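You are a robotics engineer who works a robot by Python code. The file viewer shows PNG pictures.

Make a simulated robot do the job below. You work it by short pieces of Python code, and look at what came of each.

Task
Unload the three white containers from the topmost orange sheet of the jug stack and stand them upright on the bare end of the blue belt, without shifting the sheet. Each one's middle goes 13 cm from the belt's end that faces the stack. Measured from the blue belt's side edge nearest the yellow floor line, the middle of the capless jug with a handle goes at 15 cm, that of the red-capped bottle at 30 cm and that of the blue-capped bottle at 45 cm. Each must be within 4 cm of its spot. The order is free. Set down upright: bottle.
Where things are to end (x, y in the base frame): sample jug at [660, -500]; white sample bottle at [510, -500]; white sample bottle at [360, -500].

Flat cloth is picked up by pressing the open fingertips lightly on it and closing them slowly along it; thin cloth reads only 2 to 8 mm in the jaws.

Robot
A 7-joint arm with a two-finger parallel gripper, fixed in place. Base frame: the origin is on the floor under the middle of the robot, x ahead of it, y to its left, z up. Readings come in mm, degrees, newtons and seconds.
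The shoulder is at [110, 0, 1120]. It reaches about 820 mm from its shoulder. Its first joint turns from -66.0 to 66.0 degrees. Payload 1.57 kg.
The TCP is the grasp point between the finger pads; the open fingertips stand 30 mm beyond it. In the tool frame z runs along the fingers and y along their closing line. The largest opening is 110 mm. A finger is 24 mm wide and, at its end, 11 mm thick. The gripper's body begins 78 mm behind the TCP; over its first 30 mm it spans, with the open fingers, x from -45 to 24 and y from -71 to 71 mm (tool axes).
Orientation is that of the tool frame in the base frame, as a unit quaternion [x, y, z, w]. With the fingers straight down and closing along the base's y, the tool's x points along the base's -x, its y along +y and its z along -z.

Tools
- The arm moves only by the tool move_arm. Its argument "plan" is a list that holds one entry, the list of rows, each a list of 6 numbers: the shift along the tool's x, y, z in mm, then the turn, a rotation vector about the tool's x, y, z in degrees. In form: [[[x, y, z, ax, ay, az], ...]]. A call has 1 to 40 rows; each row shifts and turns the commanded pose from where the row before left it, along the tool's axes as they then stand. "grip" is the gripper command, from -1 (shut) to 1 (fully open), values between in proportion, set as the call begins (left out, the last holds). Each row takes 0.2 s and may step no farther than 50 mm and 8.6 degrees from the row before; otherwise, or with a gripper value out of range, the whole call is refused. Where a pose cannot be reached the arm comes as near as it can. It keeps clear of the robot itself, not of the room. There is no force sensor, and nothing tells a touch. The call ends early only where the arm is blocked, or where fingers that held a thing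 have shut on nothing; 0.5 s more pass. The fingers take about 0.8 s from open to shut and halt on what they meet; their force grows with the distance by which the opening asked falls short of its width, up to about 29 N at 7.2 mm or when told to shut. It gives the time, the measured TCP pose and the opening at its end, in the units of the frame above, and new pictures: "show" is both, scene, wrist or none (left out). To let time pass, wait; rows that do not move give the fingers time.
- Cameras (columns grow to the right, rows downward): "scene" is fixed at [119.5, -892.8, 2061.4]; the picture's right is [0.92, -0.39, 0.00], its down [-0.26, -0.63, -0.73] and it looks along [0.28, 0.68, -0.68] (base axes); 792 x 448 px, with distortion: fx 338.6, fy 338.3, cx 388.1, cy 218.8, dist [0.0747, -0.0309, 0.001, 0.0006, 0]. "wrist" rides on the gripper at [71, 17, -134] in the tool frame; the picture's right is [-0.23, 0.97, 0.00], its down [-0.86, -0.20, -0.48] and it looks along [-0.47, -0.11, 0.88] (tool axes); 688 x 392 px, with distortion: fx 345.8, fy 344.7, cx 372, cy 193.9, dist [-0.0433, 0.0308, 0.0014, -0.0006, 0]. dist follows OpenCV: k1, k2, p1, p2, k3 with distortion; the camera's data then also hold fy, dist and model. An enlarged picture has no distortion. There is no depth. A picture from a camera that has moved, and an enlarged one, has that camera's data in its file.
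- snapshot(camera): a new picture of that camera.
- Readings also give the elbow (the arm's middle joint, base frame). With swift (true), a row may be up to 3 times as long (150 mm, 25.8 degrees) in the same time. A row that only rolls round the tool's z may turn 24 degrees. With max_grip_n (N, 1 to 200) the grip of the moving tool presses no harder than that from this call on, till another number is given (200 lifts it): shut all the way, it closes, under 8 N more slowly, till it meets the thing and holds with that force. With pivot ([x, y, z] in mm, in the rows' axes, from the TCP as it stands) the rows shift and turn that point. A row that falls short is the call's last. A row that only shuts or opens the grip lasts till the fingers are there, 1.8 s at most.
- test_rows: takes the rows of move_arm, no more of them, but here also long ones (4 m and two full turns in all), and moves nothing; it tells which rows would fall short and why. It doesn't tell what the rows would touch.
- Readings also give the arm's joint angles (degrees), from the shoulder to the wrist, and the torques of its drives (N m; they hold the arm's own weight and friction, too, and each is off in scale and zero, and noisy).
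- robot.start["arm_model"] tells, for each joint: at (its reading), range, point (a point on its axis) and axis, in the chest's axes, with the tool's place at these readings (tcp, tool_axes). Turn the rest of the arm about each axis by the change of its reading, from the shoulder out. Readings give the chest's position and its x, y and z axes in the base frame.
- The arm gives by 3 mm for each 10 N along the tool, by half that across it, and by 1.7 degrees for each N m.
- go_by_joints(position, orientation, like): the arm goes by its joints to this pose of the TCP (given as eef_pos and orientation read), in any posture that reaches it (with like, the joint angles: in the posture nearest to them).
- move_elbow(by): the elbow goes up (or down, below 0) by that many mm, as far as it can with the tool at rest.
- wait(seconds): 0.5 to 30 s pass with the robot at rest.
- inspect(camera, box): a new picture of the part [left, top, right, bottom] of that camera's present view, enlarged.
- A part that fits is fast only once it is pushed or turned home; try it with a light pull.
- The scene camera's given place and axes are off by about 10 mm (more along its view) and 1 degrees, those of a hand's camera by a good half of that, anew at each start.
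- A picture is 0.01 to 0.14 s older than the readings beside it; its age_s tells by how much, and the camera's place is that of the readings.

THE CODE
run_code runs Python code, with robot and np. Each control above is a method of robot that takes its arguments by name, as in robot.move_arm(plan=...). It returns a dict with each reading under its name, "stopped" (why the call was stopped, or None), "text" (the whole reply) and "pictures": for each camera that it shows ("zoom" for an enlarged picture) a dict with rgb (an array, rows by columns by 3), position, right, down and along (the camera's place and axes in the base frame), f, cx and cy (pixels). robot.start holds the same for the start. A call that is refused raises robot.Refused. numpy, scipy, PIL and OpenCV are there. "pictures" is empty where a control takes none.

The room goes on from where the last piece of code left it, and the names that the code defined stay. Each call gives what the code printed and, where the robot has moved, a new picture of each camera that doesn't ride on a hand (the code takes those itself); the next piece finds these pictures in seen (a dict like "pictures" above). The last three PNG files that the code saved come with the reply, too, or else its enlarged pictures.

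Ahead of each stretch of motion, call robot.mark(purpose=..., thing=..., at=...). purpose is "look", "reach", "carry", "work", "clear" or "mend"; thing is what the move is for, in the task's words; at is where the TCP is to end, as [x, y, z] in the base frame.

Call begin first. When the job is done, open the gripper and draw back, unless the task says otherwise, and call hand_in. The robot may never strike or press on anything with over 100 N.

Request:
begin()

```text
The code runs in /workdir/runs/start0.
t: 0.0
eef_pos: [350.7, 51.3, 1325.8]
orientation: [0.0, 1.0, -0.001, 0.0]
opening: 110.1
joint angles: [-9.4, -1.1, 13.0, 72.0, 0.3, 109.1, 22.5]
joint torques: [-0.17, -5.23, 0.01, -2.52, -0.4, 0.01, -0.02]
elbow: [130.5, 8.5, 1456.4]
chest position: [109.8, -0.0, 1120.8]
chest axes: [[1.0, 0.0, 0.0], [0.0, 1.0, 0.0], [0.0, 0.0, 1.0]]
at 0 s; pictures: scene
```

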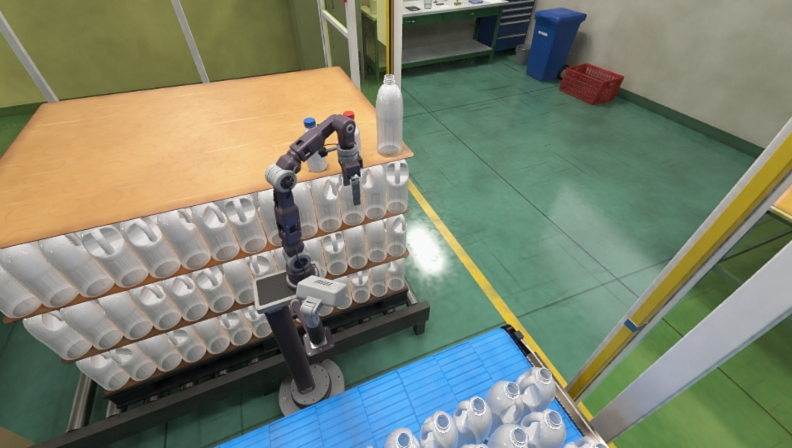

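```python
print(robot.start.keys())
print(robot.start['text'])
print(robot.start['arm_model'])
from PIL import Image
r=robot.inspect(camera='scene',box=[280,60,440,200])
Image.fromarray(r['pictures']['zoom']['rgb']).save('a.png')
print({k:v for k,v in r['pictures']['zoom'].items() if k!='rgb'}, r['pictures']['zoom']['rgb'].shape)
r=robot.inspect(camera='scene',box=[200,290,620,448])
Image.fromarray(r['pictures']['zoom']['rgb']).save('b.png')
r=robot.snapshot(camera='wrist')
Image.fromarray(r['pictures']['wrist']['rgb']).save('c.png')
print({k:v for k,v in r['pictures']['wrist'].items() if k!='rgb'})
```

```text
dict_keys(['stopped', 'text', 't', 'eef_pos', 'orientation', 'opening', 'joint angles', 'joint torques', 'elbow', 'chest position', 'chest axes', 'pictures', 'arm_model'])
t: 0.0
eef_pos: [350.7, 51.3, 1325.8]
orientation: [0.0, 1.0, -0.001, 0.0]
opening: 110.1
joint angles: [-9.4, -1.1, 13.0, 72.0, 0.3, 109.1, 22.5]
joint torques: [-0.17, -5.23, 0.01, -2.52, -0.4, 0.01, -0.02]
elbow: [130.5, 8.5, 1456.4]
chest position: [109.8, -0.0, 1120.8]
chest axes: [[1.0, 0.0, 0.0], [0.0, 1.0, 0.0], [0.0, 0.0, 1.0]]
{'at': [-9.39, -1.13, 13.01, 72.0, 0.26, 109.09, 22.49], 'range': [[-64.0, 64.0], [-84.0, 118.0], [-147.0, 147.0], [2.0, 147.0], [-164.0, 164.0], [-115.0, 115.0], [-172.0, 172.0]], 'point': [[0.0, 0.0, -114.0], [0.0, 0.0, 0.0], [-2.0, -0.3, 100.9], [18.4, 9.2, 336.9], [78.2, 34.1, 387.8], [240.6, 51.1, 442.0], [240.6, 51.1, 378.0]], 'axis': [[0.0, 0.0, -1.0], [-0.1631, 0.9866, 0.0], [-0.0194, -0.0032, 0.9998], [-0.3811, 0.9245, -0.0044], [0.8731, 0.3614, 0.3272], [-0.3825, 0.924, -0.0001], [0.0001, -0.0001, -1.0]], 'slides': [False, False, False, False, False, False, False], 'tcp': [240.6, 51.1, 205.0], 'tool_axes': [[-1.0, 0.0, -0.0001], [0.0, 1.0, -0.0001], [0.0001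, -0.0001, -1.0]]}
{'position': array([ 119.5, -892.8, 2061.4]), 'right': array([ 0.9217, -0.388 ,  0.    ]), 'down': array([-0.2636, -0.6261, -0.7338]), 'along': array([ 0.2847,  0.6764, -0.6793]), 'f': 1096.1, 'cx': 485.9, 'cy': 507.6, 'age_s': 0.039} (447, 792, 3)
{'position': array([ 278.3,   67.8, 1459.2]), 'right': array([ 0.2277,  0.9737, -0.001 ]), 'down': array([ 0.8557, -0.1996,  0.4774]), 'along': array([ 0.4647, -0.1096, -0.8786]), 'f': 345.8, 'cx': 372.0, 'cy': 193.9, 'fy': 344.7, 'dist': array([-0.0433,  0.0308,  0.0014, -0.0006,  0.    ]), 'model': 'radial', 'age_s': 0.049}
at 0 s; pictures: a.png, b.png, c.png
```

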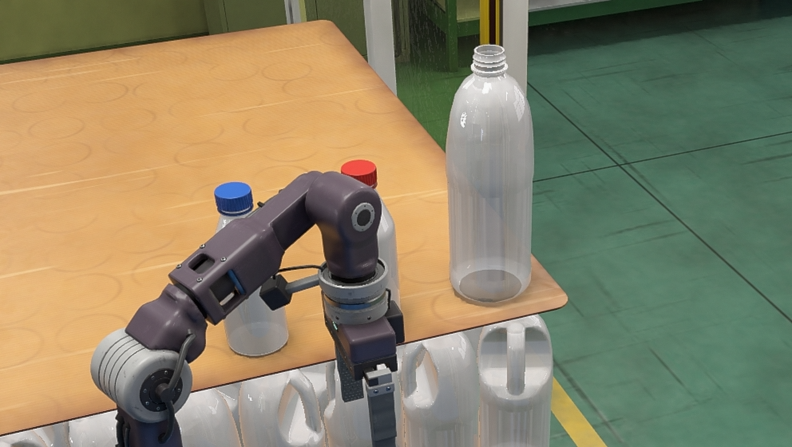

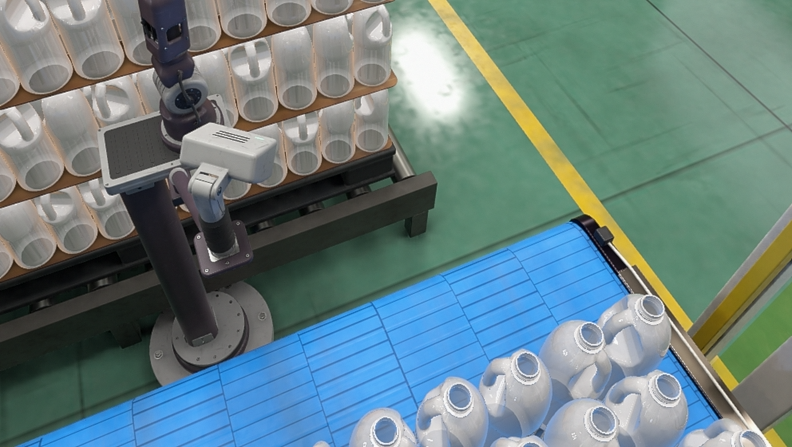

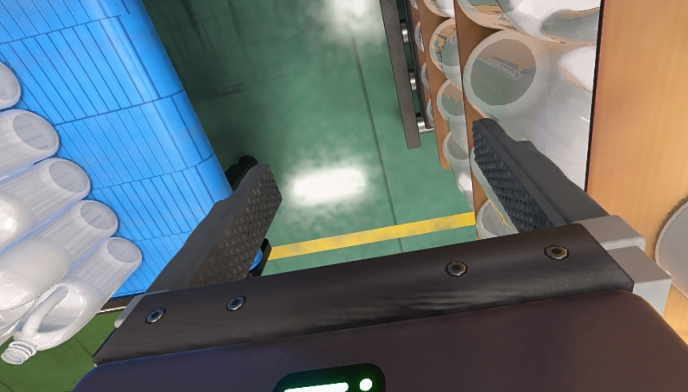

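```python
import cv2
from scipy.spatial.transform import Rotation as Rot
def ray(p,u,v):
    f=p['f'];fy=p.get('fy',f)
    if 'dist' in p and p['dist'] is not None:
        K=np.array([[f,0,p['cx']],[0,fy,p['cy']],[0,0,1.]])
        x,y=cv2.undistortPointsIter(np.array([[[u,v]]],float),K,np.array(p['dist'],float),None,None,(3,100,1e-9))[0,0]
    else: x,y=(u-p['cx'])/f,(v-p['cy'])/fy
    d=x*np.array(p['right'])+y*np.array(p['down'])+np.array(p['along'])
    return np.array(p['position'],float),d/np.linalg.norm(d)
def atz(p,u,v,z):
    o,d=ray(p,u,v);return o+d*(z-o[2])/d[2]
def aty(p,u,v,y):
    o,d=ray(p,u,v);return o+d*(y-o[1])/d[1]
def proj(p,P):
    P=np.atleast_2d(np.array(P,float))-p['position']
    c=np.stack([P@p['right'],P@p['down'],P@p['along']],1)
    f=p['f'];fy=p.get('fy',f)
    K=np.array([[f,0,p['cx']],[0,fy,p['cy']],[0,0,1.]])
    return cv2.projectPoints(c,np.zeros(3),np.zeros(3),K,np.array(p.get('dist',np.zeros(5)),float))[0][:,0]
def tri(*rs):
    A=np.zeros((3,3));b=np.zeros(3)
    for o,d in rs:
        M=np.eye(3)-np.outer(d,d);A+=M;b+=M@o
    X=np.linalg.solve(A,b)
    return X,[np.linalg.norm(np.cross(X-o,d)) for o,d in rs]
def save(p,n,s=1):
    im=Image.fromarray(p['rgb'])
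    if s!=1: im=im.resize((int(im.width*s),int(im.height*s)),Image.LANCZOS)
    im.save(n)
def zoom(cam,box,n):
    p=robot.inspect(camera=cam,box=box)['pictures']['zoom'];save(p,n);return p
S0=robot.snapshot(camera='scene')['pictures']['scene']
W0=robot.snapshot(camera='wrist')['pictures']['wrist']
Z1=zoom('scene',[355,68,425,165],'a.png')
Z2=zoom('scene',[285,105,385,180],'b.png')
save(S0,'c.png',2)
```

```text
at 0 s; pictures: a.png, b.png, c.png
```

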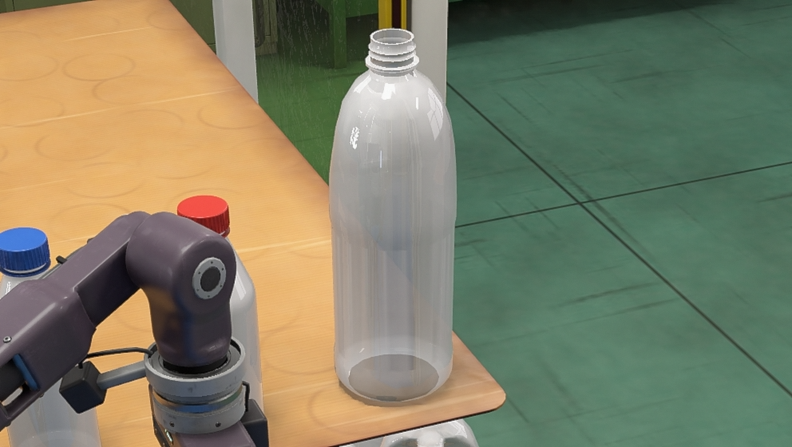

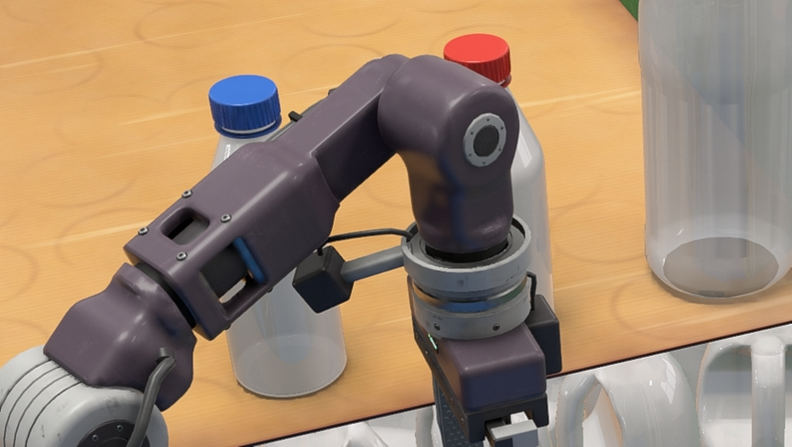

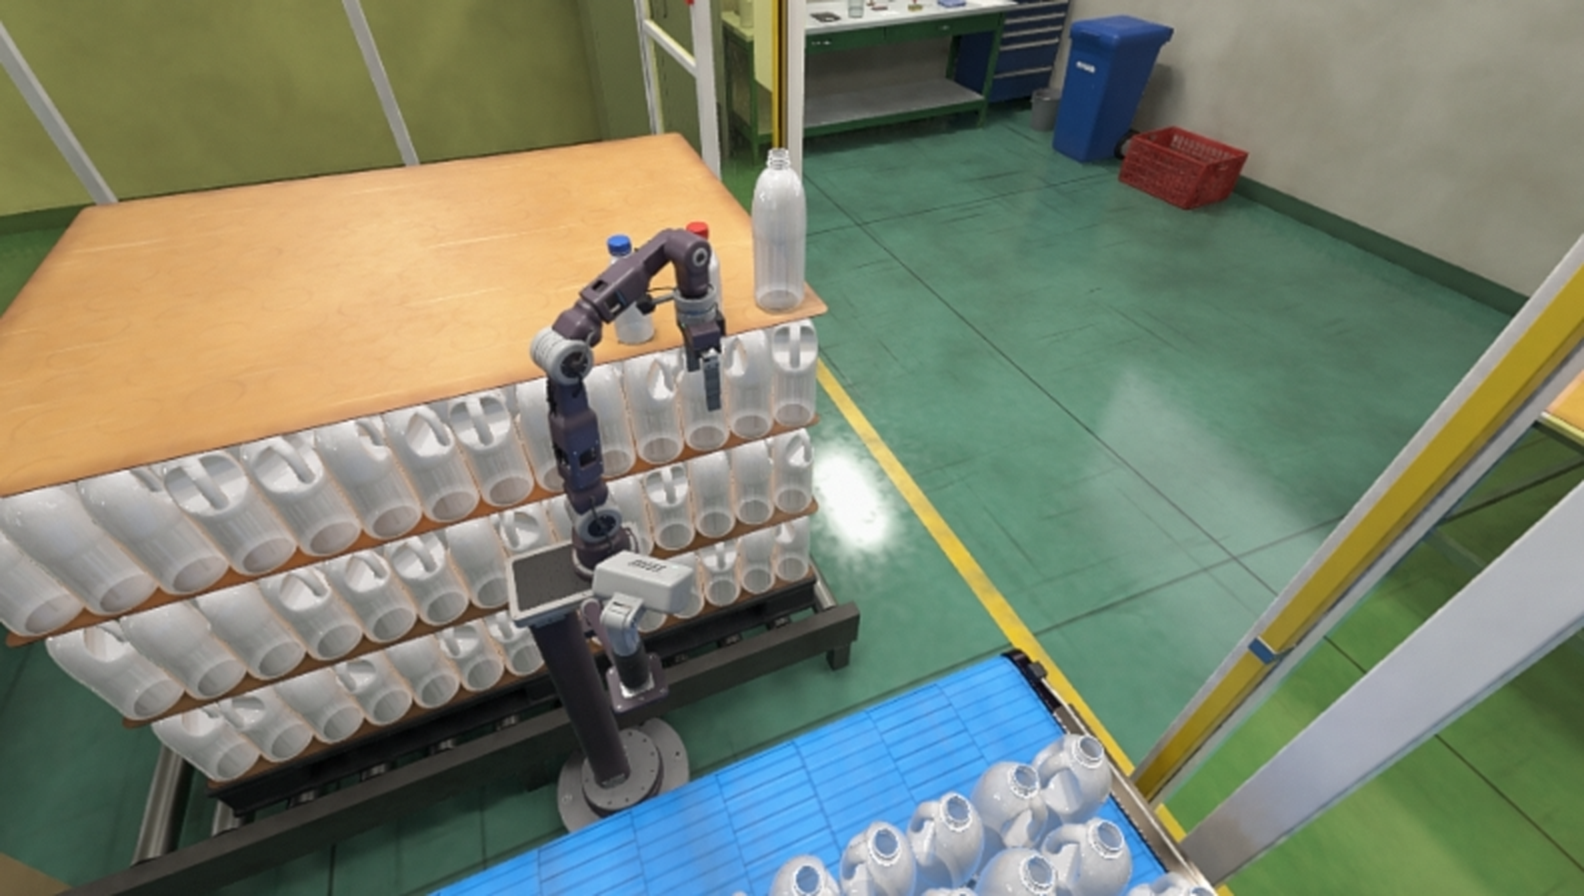

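```python
save(W0,'a.png',2)
Z3=zoom('scene',[440,310,600,420],'b.png')
Z4=zoom('wrist',[0,120,300,392],'c.png')
for z in (600,700,750,800,850,900): print(z,atz(S0,503,328,z),atz(S0,220,446,z), atz(W0,143,0,z),atz(W0,228,190,z))
def plane(p,a,b):
    o,d1=ray(p,*a);_,d2=ray(p,*b);n=np.cross(d1,d2);n/=np.linalg.norm(n);return n,n@o
n1,c1=plane(S0,(0,248.5),(411,157.5)); n2,c2=plane(W0,(603,0),(586,190))
for x in (200,400,600):
    print(np.linalg.solve(np.array([n1,n2,[1,0,0]]),[c1,c2,x]))
```

```text
600 [ 934.52469485 -335.53461402  600.        ] [-295.62593983 -314.24054069  600.        ] [ 145.13005533 -417.29078809  600.        ] [ 627.68391641 -433.0697003   600.        ]
700 [ 878.75456382 -373.66691086  700.        ] [-267.21989495 -353.82993848  700.        ] [ 160.62935057 -360.83236303  700.        ] [ 587.02005277 -374.77480967  700.        ]
750 [ 850.86949831 -392.73305928  750.        ] [-253.01687251 -373.62463738  750.        ] [ 168.37899819 -332.6031505   750.        ] [ 566.68812095 -345.62736436  750.        ]
800 [ 822.98443279 -411.79920769  800.        ] [-238.81385007 -393.41933627  800.        ] [ 176.1286458  -304.37393797  800.        ] [ 546.35618913 -316.47991904  800.        ]
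850 [ 795.09936728 -430.86535611  850.        ] [-224.61082763 -413.21403517  850.        ] [ 183.87829342 -276.14472545  850.        ] [ 526.0242573  -287.33247373  850.        ]
900 [ 767.21430176 -449.93150453  900.        ] [-210.4078052  -433.00873406  900.        ] [ 191.62794104 -247.91551292  900.        ] [ 505.69232548 -258.18502841  900.        ]
[ 200.          150.88364503 1318.42353884]
[ 400.          146.90058458 1319.36902637]
[ 600.          142.91752412 1320.31451389]
at 0 s; pictures: a.png, b.png, c.png
```

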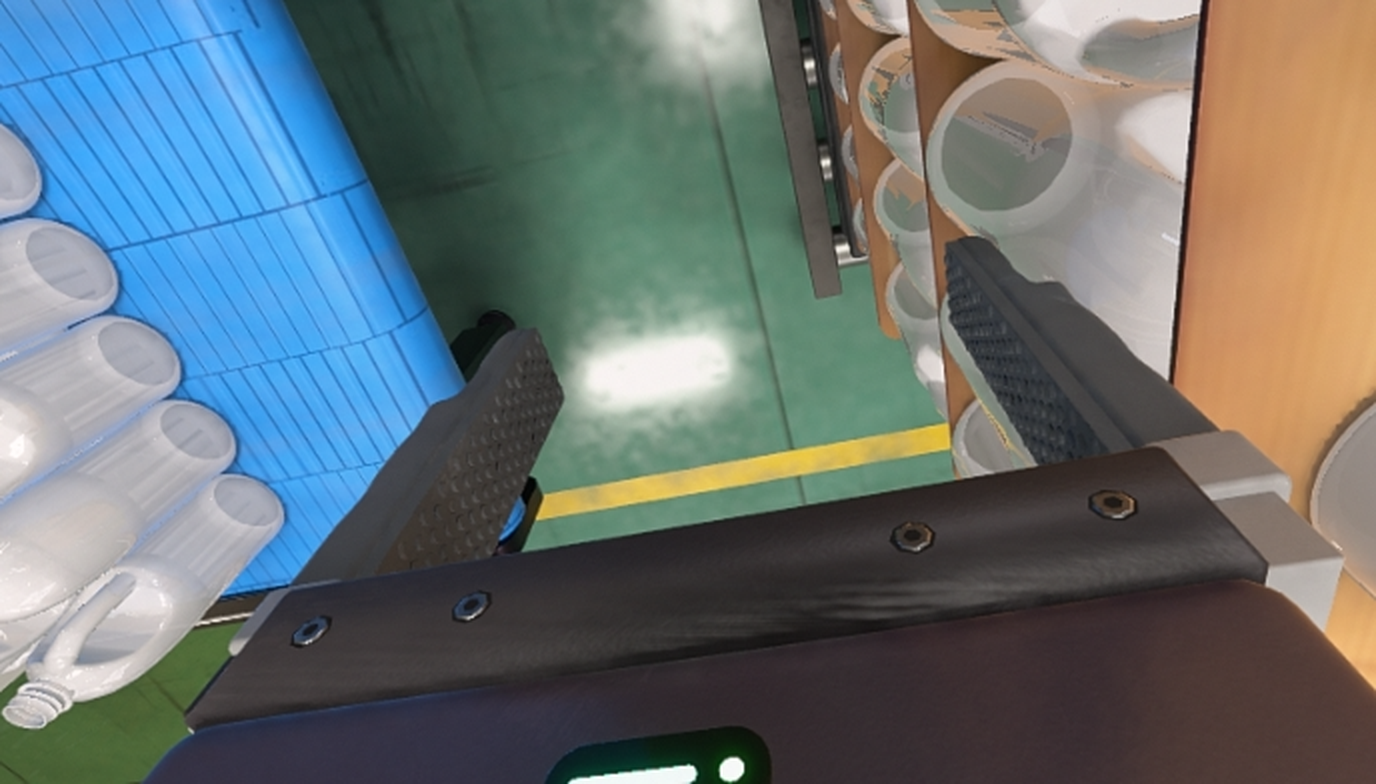

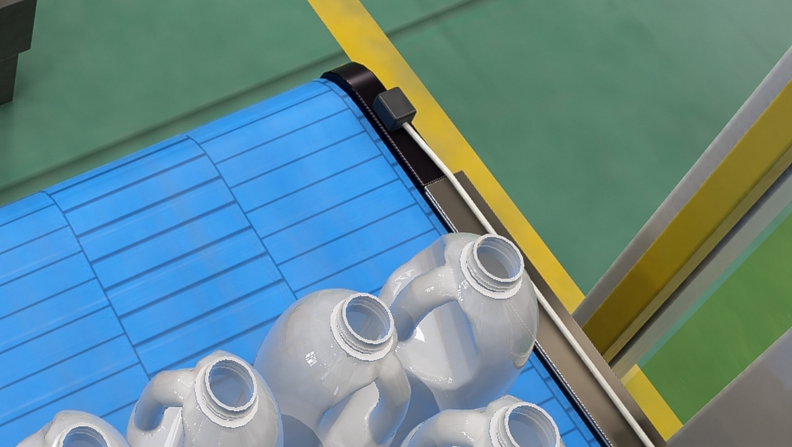

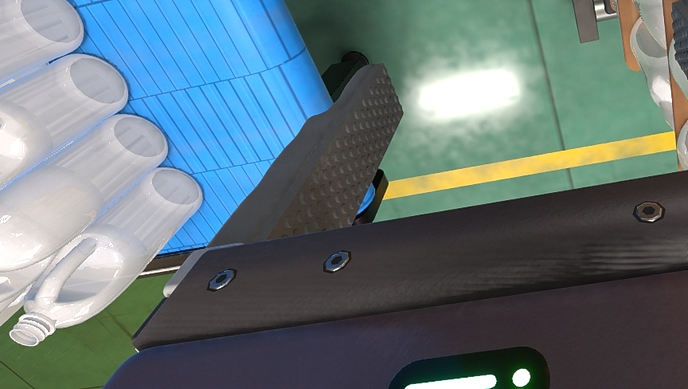

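```python
zs=1322
for nm,p,b,t,l,r in [('jug',Z1,(394,374),(392,38),(331,230),(456,230)),('blue',Z2,(290,362),(243,91),(228,330),(342,322))]:
    B=atz(p,*b,zs); o,d=ray(p,*t)
    T,e=tri((o,d),(B,np.array([0,0,1.])))
    print(nm,B,T,e, np.linalg.norm(B-o)*np.linalg.norm(ray(p,*l)[1]-ray(p,*r)[1]))
print('blue cap', np.linalg.norm(T-o)*np.linalg.norm(ray(Z2,209,97)[1]-ray(Z2,278,90)[1]))
print('red',atz(Z2,477,48,T[2]))
print('corner',atz(Z1,510,405,zs), atz(S0,340,66,zs),atz(S0,42,103,zs),atz(S0,0,247,zs))
print(atz(W0,656,250,zs),atz(W0,687,200,zs),atz(W0,687,298,zs))
n1,c1=plane(S0,(220,446),(500,327)); n2,c2=plane(W0,(141,0),(231,190))
for x in (200,400,600):
    print(np.linalg.solve(np.array([n1,n2,[1,0,0]]),[c1,c2,x]))
print(proj(S0,[[0,0,0],[350.7,51.3-60,1295.8],[350.7,51.3+60,1295.8],[110,0,1120],[130.5,8.5,1456.4],[350.4,51.1,1562.8]]))
Z5=zoom('scene',[260,105,400,215],'a.png')
Z6=zoom('scene',[240,240,360,420],'b.png')
print(proj(Z5,[[350.7,51.3-60,1295.8],[350.7,51.3+60,1295.8],[130.5,8.5,1456.4],[350.4,51.1,1562.8],[278.3,67.8,1459.2]]))
print(proj(Z6,[[0,0,0],[110,0,1120],[110,0,1006]]))
```

```text
jug [ 598.37570941  229.21482237 1322.        ] [ 597.29040782  229.67555093 1613.04028134] [np.float64(1.1790463736420072), np.float64(1.1790463736419177)] 107.69797935789924
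blue [ 294.98973322  225.82747156 1322.        ] [ 294.6031753   225.8878409  1509.60440755] [np.float64(0.391243505961515), np.float64(0.39124350596153085)] 71.95814165082547
blue cap 39.58230595931899
red [ 436.63441024  226.01060045 1509.60440755]
corner [ 670.41836169  144.37520585 1322.        ] [ 692.45764934 1227.29423323 1322.        ] [-780.26627079 1241.2428831  1322.        ] [-631.51628739  163.96681656 1322.        ]
[ 414.54493471  182.6505582  1322.        ] [ 386.89998284  191.93672609 1322.        ] [ 453.25241176  204.13255555 1322.        ]
[ 200.         -361.03454031  706.69193768]
[ 400.         -362.72802856  706.01925805]
[ 600.         -364.42151681  705.34657843]
[[308.08459387 391.54546182]
 [350.91078139 203.73846488]
 [340.78087168 184.5682571 ]
 [290.55012902 255.69926799]
 [274.89637455 177.77904563]
 [338.00072919 125.49149172]]
[[479.20758452 401.03365372]
 [437.96251906 322.68798793]
 [171.6455072  295.85600347]
 [427.44413464  82.70318842]
 [347.18622872 209.90364768]]
[[417.32665583 377.23704821]
 [370.38324112  39.99409913]
 [384.8603638   89.14878847]]
at 0 s; pictures: a.png, b.png
```

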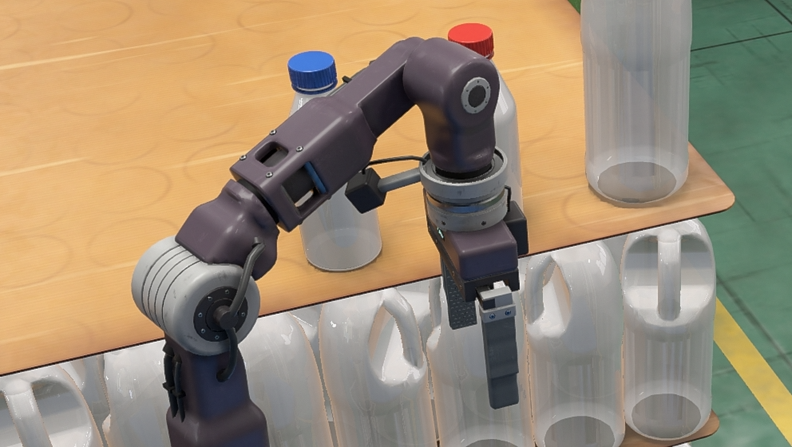

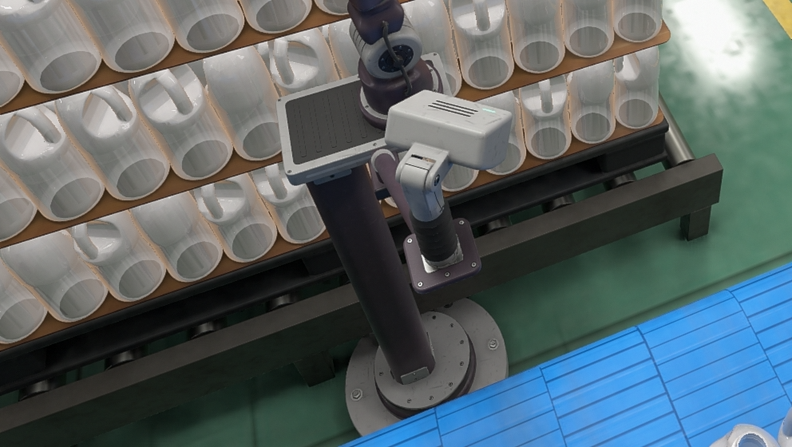

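```python
Z7=zoom('scene',[325,160,385,215],'a.png')
Z8=zoom('scene',[270,350,360,425],'b.png')
Z9=zoom('scene',[270,250,370,360],'c.png')
for p in (Z7,Z8,Z9): print({k:v for k,v in p.items() if k!='rgb'})
```

```text
{'position': array([ 119.5, -892.8, 2061.4]), 'right': array([ 0.9217, -0.388 ,  0.    ]), 'down': array([-0.2636, -0.6261, -0.7338]), 'along': array([ 0.2847,  0.6764, -0.6793]), 'f': 2755.4, 'cx': 664.7, 'cy': 478.2, 'age_s': 0.039}
{'position': array([ 119.5, -892.8, 2061.4]), 'right': array([ 0.9217, -0.388 ,  0.    ]), 'down': array([-0.2636, -0.6261, -0.7338]), 'along': array([ 0.2847,  0.6764, -0.6793]), 'f': 2087.1, 'cx': 838.5, 'cy': -794.7, 'age_s': 0.039}
{'position': array([ 119.5, -892.8, 2061.4]), 'right': array([ 0.9217, -0.388 ,  0.    ]), 'down': array([-0.2636, -0.6261, -0.7338]), 'along': array([ 0.2847,  0.6764, -0.6793]), 'f': 1394.9, 'cx': 674.0, 'cy': -127.6, 'age_s': 0.039}
at 0 s; pictures: a.png, b.png, c.png
```

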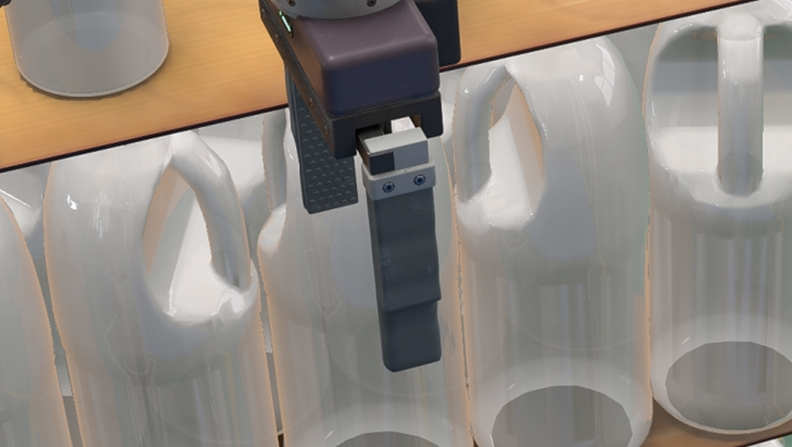

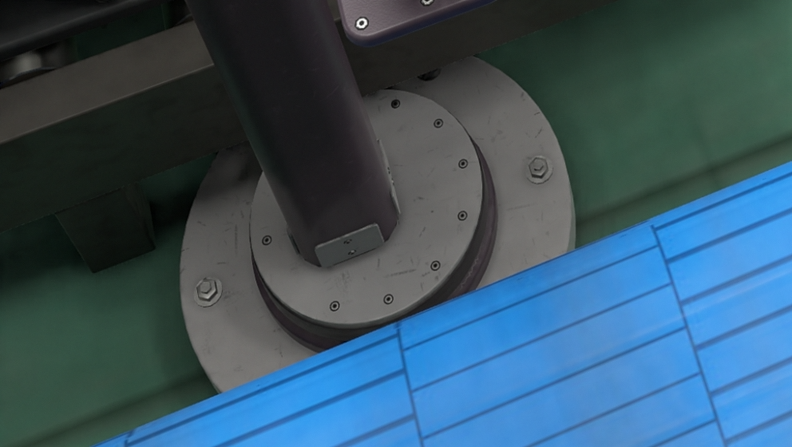

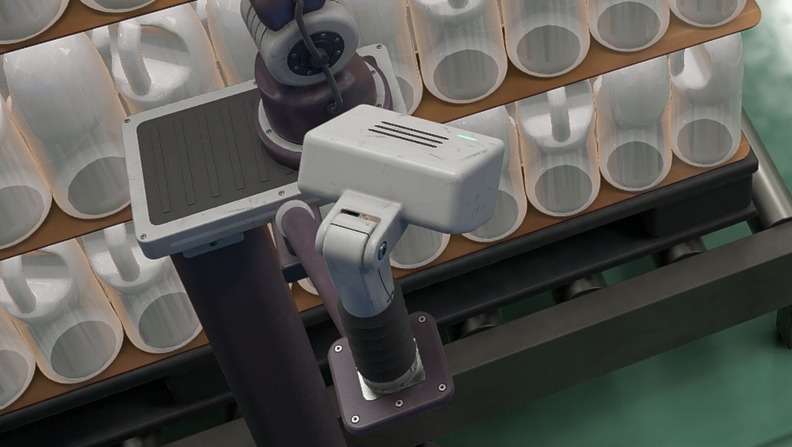

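```python
Z10=zoom('scene',[330,318,560,448],'a.png')
Z11=zoom('wrist',[0,0,240,140],'b.png')
Z12=zoom('wrist',[0,150,260,310],'c.png')
for p in (Z10,Z11,Z12): print({k:v for k,v in p.items() if k!='rgb'})
```

```text
{'position': array([ 119.5, -892.8, 2061.4]), 'right': array([ 0.9217, -0.388 ,  0.    ]), 'down': array([-0.2636, -0.6261, -0.7338]), 'along': array([ 0.2847,  0.6764, -0.6793]), 'f': 1187.8, 'cx': 202.2, 'cy': -337.5, 'age_s': 0.039}
{'position': array([ 278.3,   67.8, 1459.2]), 'right': array([ 0.2277,  0.9737, -0.001 ]), 'down': array([ 0.8557, -0.1996,  0.4774]), 'along': array([ 0.4647, -0.1096, -0.8786]), 'f': 937.0, 'cx': 1021.0, 'cy': 536.2, 'age_s': 0.049}
{'position': array([ 278.3,   67.8, 1459.2]), 'right': array([ 0.2277,  0.9737, -0.001 ]), 'down': array([ 0.8557, -0.1996,  0.4774]), 'along': array([ 0.4647, -0.1096, -0.8786]), 'f': 826.0, 'cx': 900.0, 'cy': 107.2, 'age_s': 0.049}
at 0 s; pictures: a.png, b.png, c.png
```

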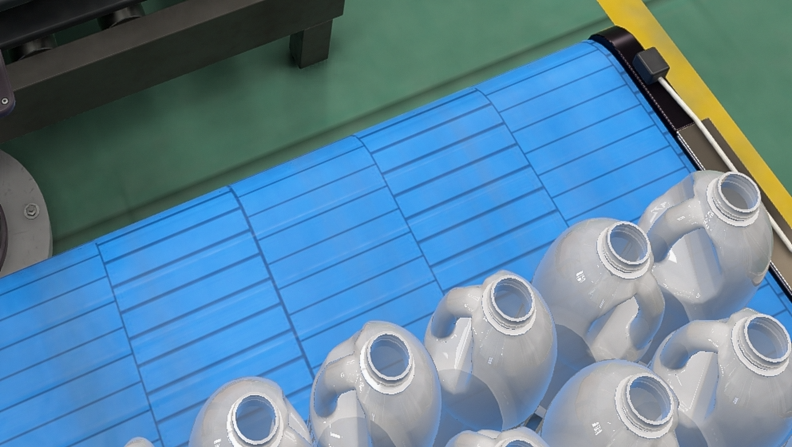

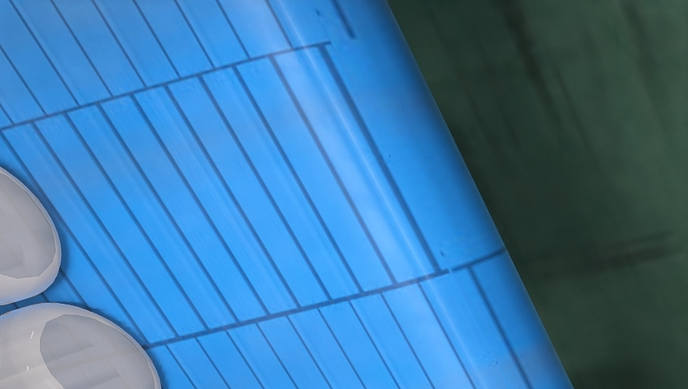

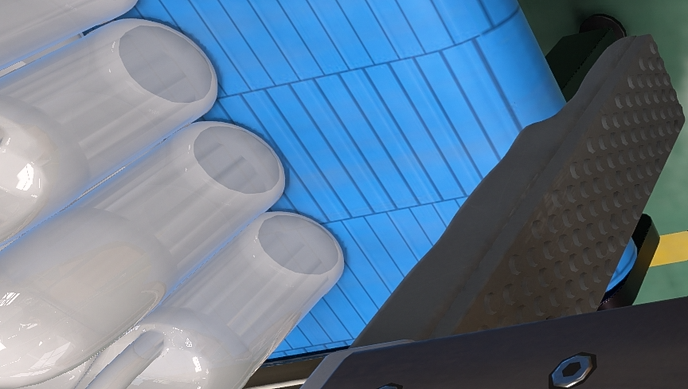

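```python
from scipy.optimize import least_squares
def pose(r): return np.array(r['eef_pos'],float),Rot.from_quat(r['orientation']).as_matrix()
P0,R0=pose(robot.start)
for p in (W0,Z4,Z11,Z12): p['R']=R0
def corr(p,V):
    q=dict(p)
    if 'R' in p:
        dR=Rot.from_rotvec(p['R']@np.radians([V['wa'],V['wb'],V['wc']])).as_matrix(); dt=p['R']@np.array([V['wx'],V['wy'],V['wz']])
    else:
        dR=Rot.from_rotvec(np.radians([V['sa'],V['sb'],V['sc']])).as_matrix(); dt=np.array([V['sx'],V['sy'],V['sz']])
    q['position']=p['position']+dt
    for k in('right','down','along'): q[k]=dR@p[k]
    return q
prior=dict(wa=(0,.5),wb=(0,.5),wc=(0,.5),wx=(0,4),wy=(0,4),wz=(0,5),sa=(0,.8),sb=(0,.8),sc=(0,.8),sx=(0,8),sy=(0,10),sz=(0,10),
  zb=(740,100),xA=(650,100),ds=(170,50),zs=(1320,100),ye=(147,50),yaw=(0,.01),rb=(180,50),hb=(20,10),xe=(810,5),xs=(650,100),yf=(1230,200))
obs=[]
def pt(p,uv,fn,s=1.5): obs.append(('p',p,uv,fn,s))
def ln(p,uvs,fn,s=1.5):
    for uv in uvs: obs.append(('l',p,uv,fn,s))
def resid(x):
    V=dict(zip(prior,x));out=[(V[k]-prior[k][0])/prior[k][1] for k in prior];cache={}
    for t,p,uv,fn,s in obs:
        if id(p) not in cache: cache[id(p)]=corr(p,V)
        o,d=ray(cache[id(p)],*uv)
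        if t=='p':
            e=np.array(fn(V),float)-o; e=e-d*(e@d); out+=list(e/s)
        else:
            g=fn(V);a,b=np.array(g[0],float),np.array(g[1],float);n=np.cross(d,b);n/=np.linalg.norm(n)
            out.append(((a-o)@n)/s if len(g)==2 else (abs((a-o)@n)-g[2])/s)
    return np.array(out)
def solve():
    global V
    s=least_squares(resid,[v[0] for v in prior.values()],x_scale=[v[1] for v in prior.values()])
    V=dict(zip(prior,s.x));sd=np.sqrt(np.diag(np.linalg.inv(s.jac.T@s.jac)))
    print(', '.join(f'{k}={V[k]:.2f}±{e:.2f}' for k,e in zip(prior,sd)));print(np.round(s.fun[len(prior):],1))
X,Y,Zv=np.eye(3)
pt(Z7,(414,366),lambda V:(350.7,-14.7,1295.8));pt(Z7,(333,208),lambda V:(350.7,106.3,1295.8))
pt(Z8,(208,293),lambda V:(-V['rb'],0,V['hb']),4);pt(Z8,(539,170),lambda V:(V['rb'],0,V['hb']),4)
seam=lambda i:(lambda V:((V['xA']-i*V['ds'],0,V['zb']),Y))
ln(Z10,[(501,120),(566,222)],seam(0));ln(Z10,[(381,173),(440,288)],seam(1));ln(Z10,[(250,229),(310,368)],seam(2));ln(Z10,[(110,288),(158,440)],seam(3))
ln(Z8,[(410,390),(423,442)],seam(4))
ln(Z11,[(0,129),(272,55)],seam(3));ln(Z11,[(150,346),(392,286)],seam(2));ln(Z12,[(218,97),(415,56)],seam(1));ln(Z12,[(330,223),(466,198)],seam(0))
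side=lambda V:((V['xe'],0,V['zb']),Y)
ln(Z10,[(630,73),(697,166)],side,3);ln(Z12,[(268,360),(350,346)],side,3)
edge=lambda V:((400,V['ye'],V['zs']),(1,V['yaw'],0))
ln(Z7,[(0,167),(280,106),(460,66),(700,11)],edge,1);ln(S0,[(2,247)],edge,3);ln(W0,[(604,0),(587.5,190)],edge,1)
ln(Z1,[(170,0),(325,180),(480,361)],lambda V:((V['xs'],150,V['zs']),(-V['yaw'],1,0)),2)
ln(S0,[(45,103),(336,66.5)],lambda V:((400,V['yf'],V['zs']),(1,V['yaw'],0)),5)
solve()
```

```text
wa=0.90±0.39, wb=-0.45±0.30, wc=-0.55±0.25, wx=-1.34±3.33, wy=-0.00±3.95, wz=-6.57±4.30, sa=0.20±0.21, sb=0.21±0.11, sc=0.87±0.24, sx=-3.43±4.77, sy=-0.16±6.97, sz=-0.17±4.28, zb=794.66±9.03, xA=651.95±3.69, ds=152.68±1.22, zs=1330.58±6.33, ye=143.70±8.41, yaw=-0.00±0.00, rb=156.21±2.94, hb=30.27±8.80, xe=815.08±4.44, xs=648.28±5.34, yf=1228.14±24.43
[ 0.4  0.1  0.3  0.   0.2  0.3 -0.1 -1.2 -0.5 -0.   0.3  0.1  0.6 -0.9
 -0.2  0.1  0.3 -0.5  0.5  1.3 -0.3 -0.7 -0.1 -0.7 -0.4  0.4  0.9  0.6
 -0.4 -0.7 -0.8 -0.9  0.5  0.6  0.8 -0.2 -0.6 -0.3  0.6 -0.1  0.1  0.6
 -0.2 -0.4 -0.1  0.1]
at 0 s; pictures: none, as the robot has not moved
```

```python
C=lambda p:corr(p,V)
zs=V['zs'];zb=V['zb']
for nm,p,b,t,l,r in [('jug',Z1,(394,374),(392,38),(331,230),(456,230)),('blue',Z2,(290,364),(243,91),(228,330),(342,322))]:
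    p=C(p);B=atz(p,*b,zs); o,d=ray(p,*t)
    T,e=tri((o,d),(B,np.array([0,0,1.])))
    print(nm,B,T,e)
print('red',atz(C(Z2),477,48,T[2]))
print(atz(C(W0),656,250,zs),atz(C(W0),687,200,zs),atz(C(W0),687,298,zs))
print('belt jug mouths');
for uv in [(738,190),(628,243),(513,297),(389,356),(254,417)]: print(atz(C(Z10),*uv,zb+290))
for uv in [(165,62),(240,158),(298,243)]: print(atz(C(Z12),*uv,zb))
print('belt edge',atz(C(Z10),240,200,zb))
print('platform',[atz(C(Z9),*uv,1000).round() for uv in [(123,118),(138,246),(386,44),(293,210)]])
for z in (900,950,1000): print('head plate',atz(C(Z9),390,372,z).round())
for z in (1150,1200,1250,1300): print('head',[atz(C(Z9),*uv,z).round() for uv in [(305,135),(362,104),(503,140),(460,178)]])
AM=robot.start['arm_model'];CH=np.array(robot.start['chest position'])
def fk(q,allp=False):
    R=np.eye(3);t=np.zeros(3);pts=[]
    for i in range(7):
        a=np.array(AM['axis'][i]);a=a/np.linalg.norm(a);p=np.array(AM['point'][i])
        pts.append(R@p+t+CH)
        Ri=Rot.from_rotvec(a*np.radians(q[i]-AM['at'][i])).as_matrix()
        t=t+R@(p-Ri@p);R=R@Ri
    P=R@np.array(AM['tcp'])+t+CH;Rt=R@np.array(AM['tool_axes']).T
    return (P,Rt,np.array(pts)) if allp else (P,Rt)
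def ori(head,tilt):
    h,t=np.radians([head,tilt]);z=np.array([np.cos(h)*np.cos(t),np.sin(h)*np.cos(t),-np.sin(t)]);y=np.array([-np.sin(h),np.cos(h),0])
    return np.stack([np.cross(y,z),y,z],1)
lo,hi=np.array(AM['range']).T
def ik(P,R,q0):
    def f(q):
        p,r=fk(q);return np.r_[p-P,np.degrees(Rot.from_matrix(r@R.T).as_rotvec())*5,(q-q0)*0.01]
    s=least_squares(f,np.clip(q0,lo+.1,hi-.1),bounds=(lo,hi));return s.x,np.linalg.norm(s.fun[:6])
q0=np.array(robot.start['joint angles'])
for nm,P,h,t in [('blue',(275,225,1430),54,30),('blue',(275,225,1430),54,45),('red',(420,225,1430),40,30),('jug',(578,228,1600),26,0),('jug',(578,228,1600),26,5),('bp',(360,-500,900),-63,30),('rp',(510,-500,900),-51,30),('jp',(660,-500,1070),-42,0)]:
    q,e=ik(np.array(P),ori(h,t),q0);print(nm,t,q.round(),round(e,1),fk(q,True)[2][[3,5]].round())
```

```text
jug [ 571.01703019  228.65531969 1330.58471015] [ 570.55269119  228.84321559 1618.85028534] [np.float64(0.5009147400374089), np.float64(0.5009147400371935)]
blue [ 270.12161593  220.09646652 1330.58471015] [ 270.21672432  220.08328679 1517.63481243] [np.float64(0.09601725064374422), np.float64(0.09601725064370314)]
red [ 411.15424985  221.25460202 1517.63481243]
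[ 413.16481399  179.57369859 1330.58471015] [ 385.70334309  188.09567181 1330.58471015] [ 450.85887425  200.96349568 1330.58471015]
belt jug mouths
[ 675.23922565 -664.335972   1084.66382383]
[ 566.30493443 -665.23270397 1084.66382383]
[ 460.00506751 -665.2494758  1084.66382383]
[ 352.22822071 -665.72530164 1084.66382383]
[ 243.40513526 -664.35593572 1084.66382383]
[ 454.97343502 -671.43290239  794.66382383]
[ 562.70847483 -666.33418734  794.66382383]
[ 668.97543469 -669.87225679  794.66382383]
belt edge [ 348.22974238 -407.8742007   794.66382383]
platform [array([ -68.,   56., 1000.]), array([ -70.,  -92., 1000.]), array([ 184.,   51., 1000.]), array([  62., -107., 1000.])]
head plate [ 105. -233.  900.]
head plate [ 106. -261.  950.]
head plate [ 106. -290. 1000.]
head [array([  92., -151., 1150.]), array([ 141., -137., 1150.]), array([ 237., -216., 1150.]), array([ 196., -238., 1150.])]
head [array([  93., -192., 1200.]), array([ 140., -179., 1200.]), array([ 231., -253., 1200.]), array([ 191., -274., 1200.])]
head [array([  94., -232., 1250.]), array([ 138., -220., 1250.]), array([ 224., -290., 1250.]), array([ 187., -310., 1250.])]
head [array([  96., -273., 1300.]), array([ 137., -262., 1300.]), array([ 217., -327., 1300.]), array([ 183., -346., 1300.])]
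blue 30 [-30. -30.  15.  93.  16.  56.  -8.] 0.0 [[ -20.  -67. 1425.]
 [ 154.   59. 1549.]]
blue 45 [-26. -20.  21.  76.  11.  78.  -3.] 0.0 [[  23.  -32. 1445.]
 [ 177.   89. 1598.]]
red 30 [-19. -13.  18.  86.   7.  47.  -3.] 0.0 [[  57.  -10. 1454.]
 [ 263.   93. 1549.]]
jug 0 [-26.  10.  13.  53. -25.  29.  20.] 0.0 [[ 183.   42. 1448.]
 [ 365.  124. 1600.]]
jug 5 [-27.  15.  15.  38. -23.  44.  14.] 0.0 [[ 206.   56. 1440.]
 [ 366.  124. 1621.]]
bp 30 [ 49.  63. -10. 114.   4. -56.  10.] 0.0 [[ 312. -238. 1250.]
 [ 267. -317. 1019.]]
rp 30 [ 40.  67.  -8.  92.   4. -38.   7.] 0.0 [[ 351. -210. 1229.]
 [ 381. -341. 1019.]]
jp 0 [ 32.  68. -12.  69.   8. -46.   5.] 0.0 [[ 381. -173. 1222.]
 [ 484. -341. 1070.]]
at 0 s; pictures: none, as the robot has not moved
```

```python
from scipy.interpolate import BSpline
cmd=dict(P=P0.copy(),R=R0.copy(),w=np.r_[P0,0,90.])
def path(ctrl,step=38,rstep=7,ease=True,nmin=3):
    c=np.array(ctrl,float);k=min(3,len(c)-1);n=len(c)
    sp=BSpline(np.r_[[0]*k,np.linspace(0,1,n-k+1),[1]*k],c,k);u=np.linspace(0,1,400);w=sp(u)
    Rs=Rot.from_matrix([ori(*a[3:5]) for a in w])
    ds=np.maximum(np.linalg.norm(np.diff(w[:,:3],axis=0),axis=1)/step,np.degrees((Rs[:-1].inv()*Rs[1:]).magnitude())/rstep)
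    s=np.r_[0,np.cumsum(ds)];N=nmin
    while True:
        i=np.arange(N);v=np.minimum(1,np.minimum((i+.7)/2.7,(N-1-i+.6)/3.2)) if ease else np.ones(N)
        if v.sum()>=s[-1]:break
        N+=1
    return sp(np.interp(np.cumsum(v)/v.sum()*s[-1],s,u))
def torows(ws,P=None,R=None):
    if P is None: P,R=cmd['P'],cmd['R']
    rows=[]
    for w in ws:
        Rn=ori(*w[3:5]);rows.append([float(a) for a in np.r_[R.T@(w[:3]-P),np.degrees(Rot.from_matrix(R.T@Rn).as_rotvec())].round(3)]);P,R=w[:3],Rn
    return rows
def go(ws,**kw):
    global last
    r=robot.move_arm(plan=[torows(ws)],**kw);last=r
    cmd.update(P=np.array(ws[-1][:3]),R=ori(*ws[-1][3:5]),w=np.array(ws[-1]))
    P,R=pose(r);print(r['text']);print('stopped',r['stopped'],'err',(P-cmd['P']).round(1),np.degrees(Rot.from_matrix(cmd['R'].T@R).as_rotvec()).round(2))
    if 'wrist' in r['pictures']: r['pictures']['wrist']['R']=R
    return r
def box(x,y,z,n=5): return np.array(np.meshgrid(np.linspace(*x,n),np.linspace(*y,n),np.linspace(*z,n))).reshape(3,-1).T
GP=np.vstack([box((-12,12),(55,68),(-78,30)),box((-12,12),(-68,-55),(-78,30)),box((-45,24),(-71,71),(-108,-78),9),box((-55,45),(-71,71),(-170,-108)),box((-45,45),(-45,45),(-270,-170)),box((50,95),(-8,42),(-160,-115))])
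objs=dict(blue=[270,220,1331,36,188],red=[411,221,1331,36,188],jug=[571,229,1331,55,289])
def cyl(Pts,x,y,z,r,h):
    a=np.hypot(Pts[:,0]-x,Pts[:,1]-y)-r;b=np.maximum(z-Pts[:,2],Pts[:,2]-z-h)
    return np.where((a>0)|(b>0),np.hypot(np.maximum(a,0),np.maximum(b,0)),np.maximum(a,b)).min()
def bx(Pts,lo_,hi_):
    d=np.maximum(np.array(lo_)-Pts,Pts-np.array(hi_));return np.where((d>0).any(1),np.linalg.norm(np.maximum(d,0),axis=1),d.max(1)).min()
def clear(ws,held=None):
    out={}
    for w in ws:
        Pts=GP@ori(*w[3:5]).T+w[:3]
        if held:
            nm,dz=held;r=objs[nm][3];a=np.linspace(0,6.28,16)
            Pts=np.vstack([Pts]+[np.c_[w[0]+r*np.cos(a),w[1]+r*np.sin(a),np.full(16,w[2]-h)] for h in np.linspace(0,dz,6)])
        d=dict(stack=bx(Pts,(-700,143,0),(650,1230,1331)),head=bx(Pts,(60,-350,850),(240,-140,1300)),beltjugs=bx(Pts,(-500,-1500,0),(740,-610,1090)),belt=bx(Pts,(-700,-1500,0),(860,-365,795)))
        for k,o in objs.items():
            if not held or k!=held[0]: d[k]=min(cyl(Pts,*o[:4],o[4]-35),cyl(Pts,*o[:3],22,o[4]))
        for k,v in d.items(): out.setdefault(k,[]).append(int(v))
    for k,v in out.items():
        if min(v)<120: print(k,v)
ws=path([cmd['w'],(348,50,1385,5,82),(290,65,1450,35,50),(207,130,1450,55,30)])
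print(ws.round());clear(ws)
print(robot.test_rows(plan=[torows(ws)])['text'])
for tgt in [(160,-250,1180,0,90),(160,-250,1300,0,90)]:
    w2=path([cmd['w'],(300,-150,1400,0,90),(160,-250,1420,0,90),tgt],step=25)
    print(w2.round()[-8:,2],len(w2),robot.test_rows(plan=[torows(w2)])['text'])
```

```text
[[3.500e+02 5.100e+01 1.335e+03 1.000e+00 8.900e+01]
 [3.460e+02 5.200e+01 1.351e+03 3.000e+00 8.500e+01]
 [3.390e+02 5.400e+01 1.369e+03 8.000e+00 8.000e+01]
 [3.310e+02 5.700e+01 1.384e+03 1.200e+01 7.500e+01]
 [3.210e+02 6.000e+01 1.397e+03 1.600e+01 7.000e+01]
 [3.110e+02 6.500e+01 1.408e+03 2.100e+01 6.600e+01]
 [3.010e+02 7.000e+01 1.417e+03 2.500e+01 6.100e+01]
 [2.890e+02 7.600e+01 1.426e+03 3.000e+01 5.600e+01]
 [2.770e+02 8.300e+01 1.433e+03 3.400e+01 5.100e+01]
 [2.630e+02 9.100e+01 1.439e+03 3.900e+01 4.600e+01]
 [2.490e+02 1.000e+02 1.444e+03 4.300e+01 4.200e+01]
 [2.340e+02 1.100e+02 1.448e+03 4.800e+01 3.700e+01]
 [2.200e+02 1.200e+02 1.449e+03 5.200e+01 3.300e+01]
 [2.110e+02 1.270e+02 1.450e+03 5.400e+01 3.100e+01]
 [2.070e+02 1.300e+02 1.450e+03 5.500e+01 3.000e+01]]
stack [23, 22, 22, 29, 37, 46, 55, 63, 71, 78, 84, 89, 92, 93, 93]
blue [67, 66, 67, 65, 60, 54, 45, 36, 29, 27, 31, 39, 48, 56, 59]
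red [62, 62, 66, 79, 89, 96, 104, 115, 125, 137, 137, 133, 130, 130, 130]
every row is in reach
[1311. 1289. 1265. 1241. 1217. 1197. 1185. 1180.] 23 would fall short: row 5, 6, 7, 8, 10 (row 5: joint 6 at its end (1 is at the shoulder); short by 13.0 mm and 0.0 degrees; another posture of the arm reaches the last pose)
[1384. 1380. 1371. 1356. 1335. 1317. 1305. 1300.] 20 would fall short: row 5, 6, 7, 8, 9, 10, 12 (row 5: joint 6 at its end (1 is at the shoulder); short by 13.0 mm and 0.0 degrees; another posture of the arm reaches the last pose)
at 0 s; pictures: scene
```

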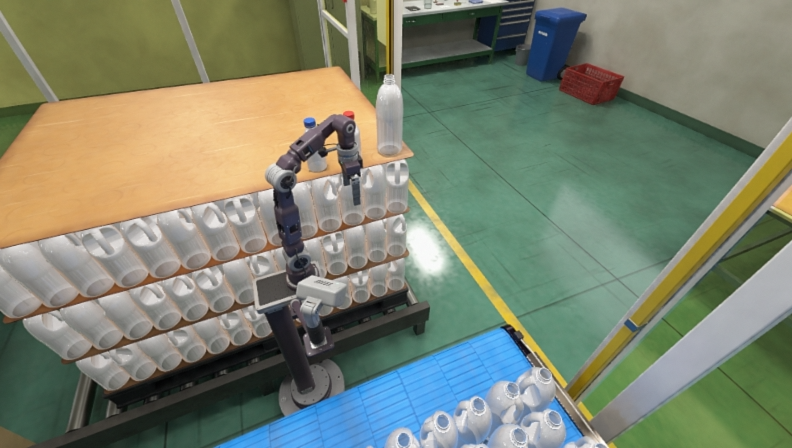

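```python
np.set_printoptions(suppress=True,linewidth=160)
ws=path([cmd['w'],(348,48,1385,5,82),(285,62,1450,35,50),(210,134,1445,55,30)])
clear(ws)
robot.mark(purpose='reach',thing='blue-capped bottle',at=[270,220,1430])
r=go(ws,grip=1,show='wrist')
W1=r['pictures']['wrist'];P1,R1=pose(r);save(W1,'a.png',2)
Z13=zoom('scene',[250,95,400,190],'b.png')
```

```text
stack [23, 23, 23, 30, 38, 46, 54, 62, 69, 76, 81, 85, 87, 88, 88]
blue [67, 66, 68, 66, 61, 55, 46, 37, 30, 28, 31, 37, 45, 52, 55]
red [62, 63, 68, 80, 91, 98, 106, 117, 126, 138, 136, 131, 127, 125, 125]
t: 3.5
eef_pos: [210.3, 133.4, 1443.7]
orientation: [-0.399, 0.768, 0.232, 0.444]
opening: 110.1
joint angles: [-27.6, -42.2, 4.2, 88.9, 23.2, 75.7, -16.0]
joint torques: [-0.04, 3.84, 0.07, -2.79, -0.08, -0.63, 0.0]
elbow: [-76.3, -95.8, 1387.7]
joints allow a turn about the tool's z of: [220.0, -190.0]
chest position: [109.8, -0.0, 1120.8]
chest axes: [[1.0, 0.0, 0.0], [0.0, 1.0, 0.0], [0.0, 0.0, 1.0]]
stopped None err [ 0.3 -0.6 -1.3] [-0.04 -0.13  0.11]
at 4 s; pictures: scene, a.png, b.png
```

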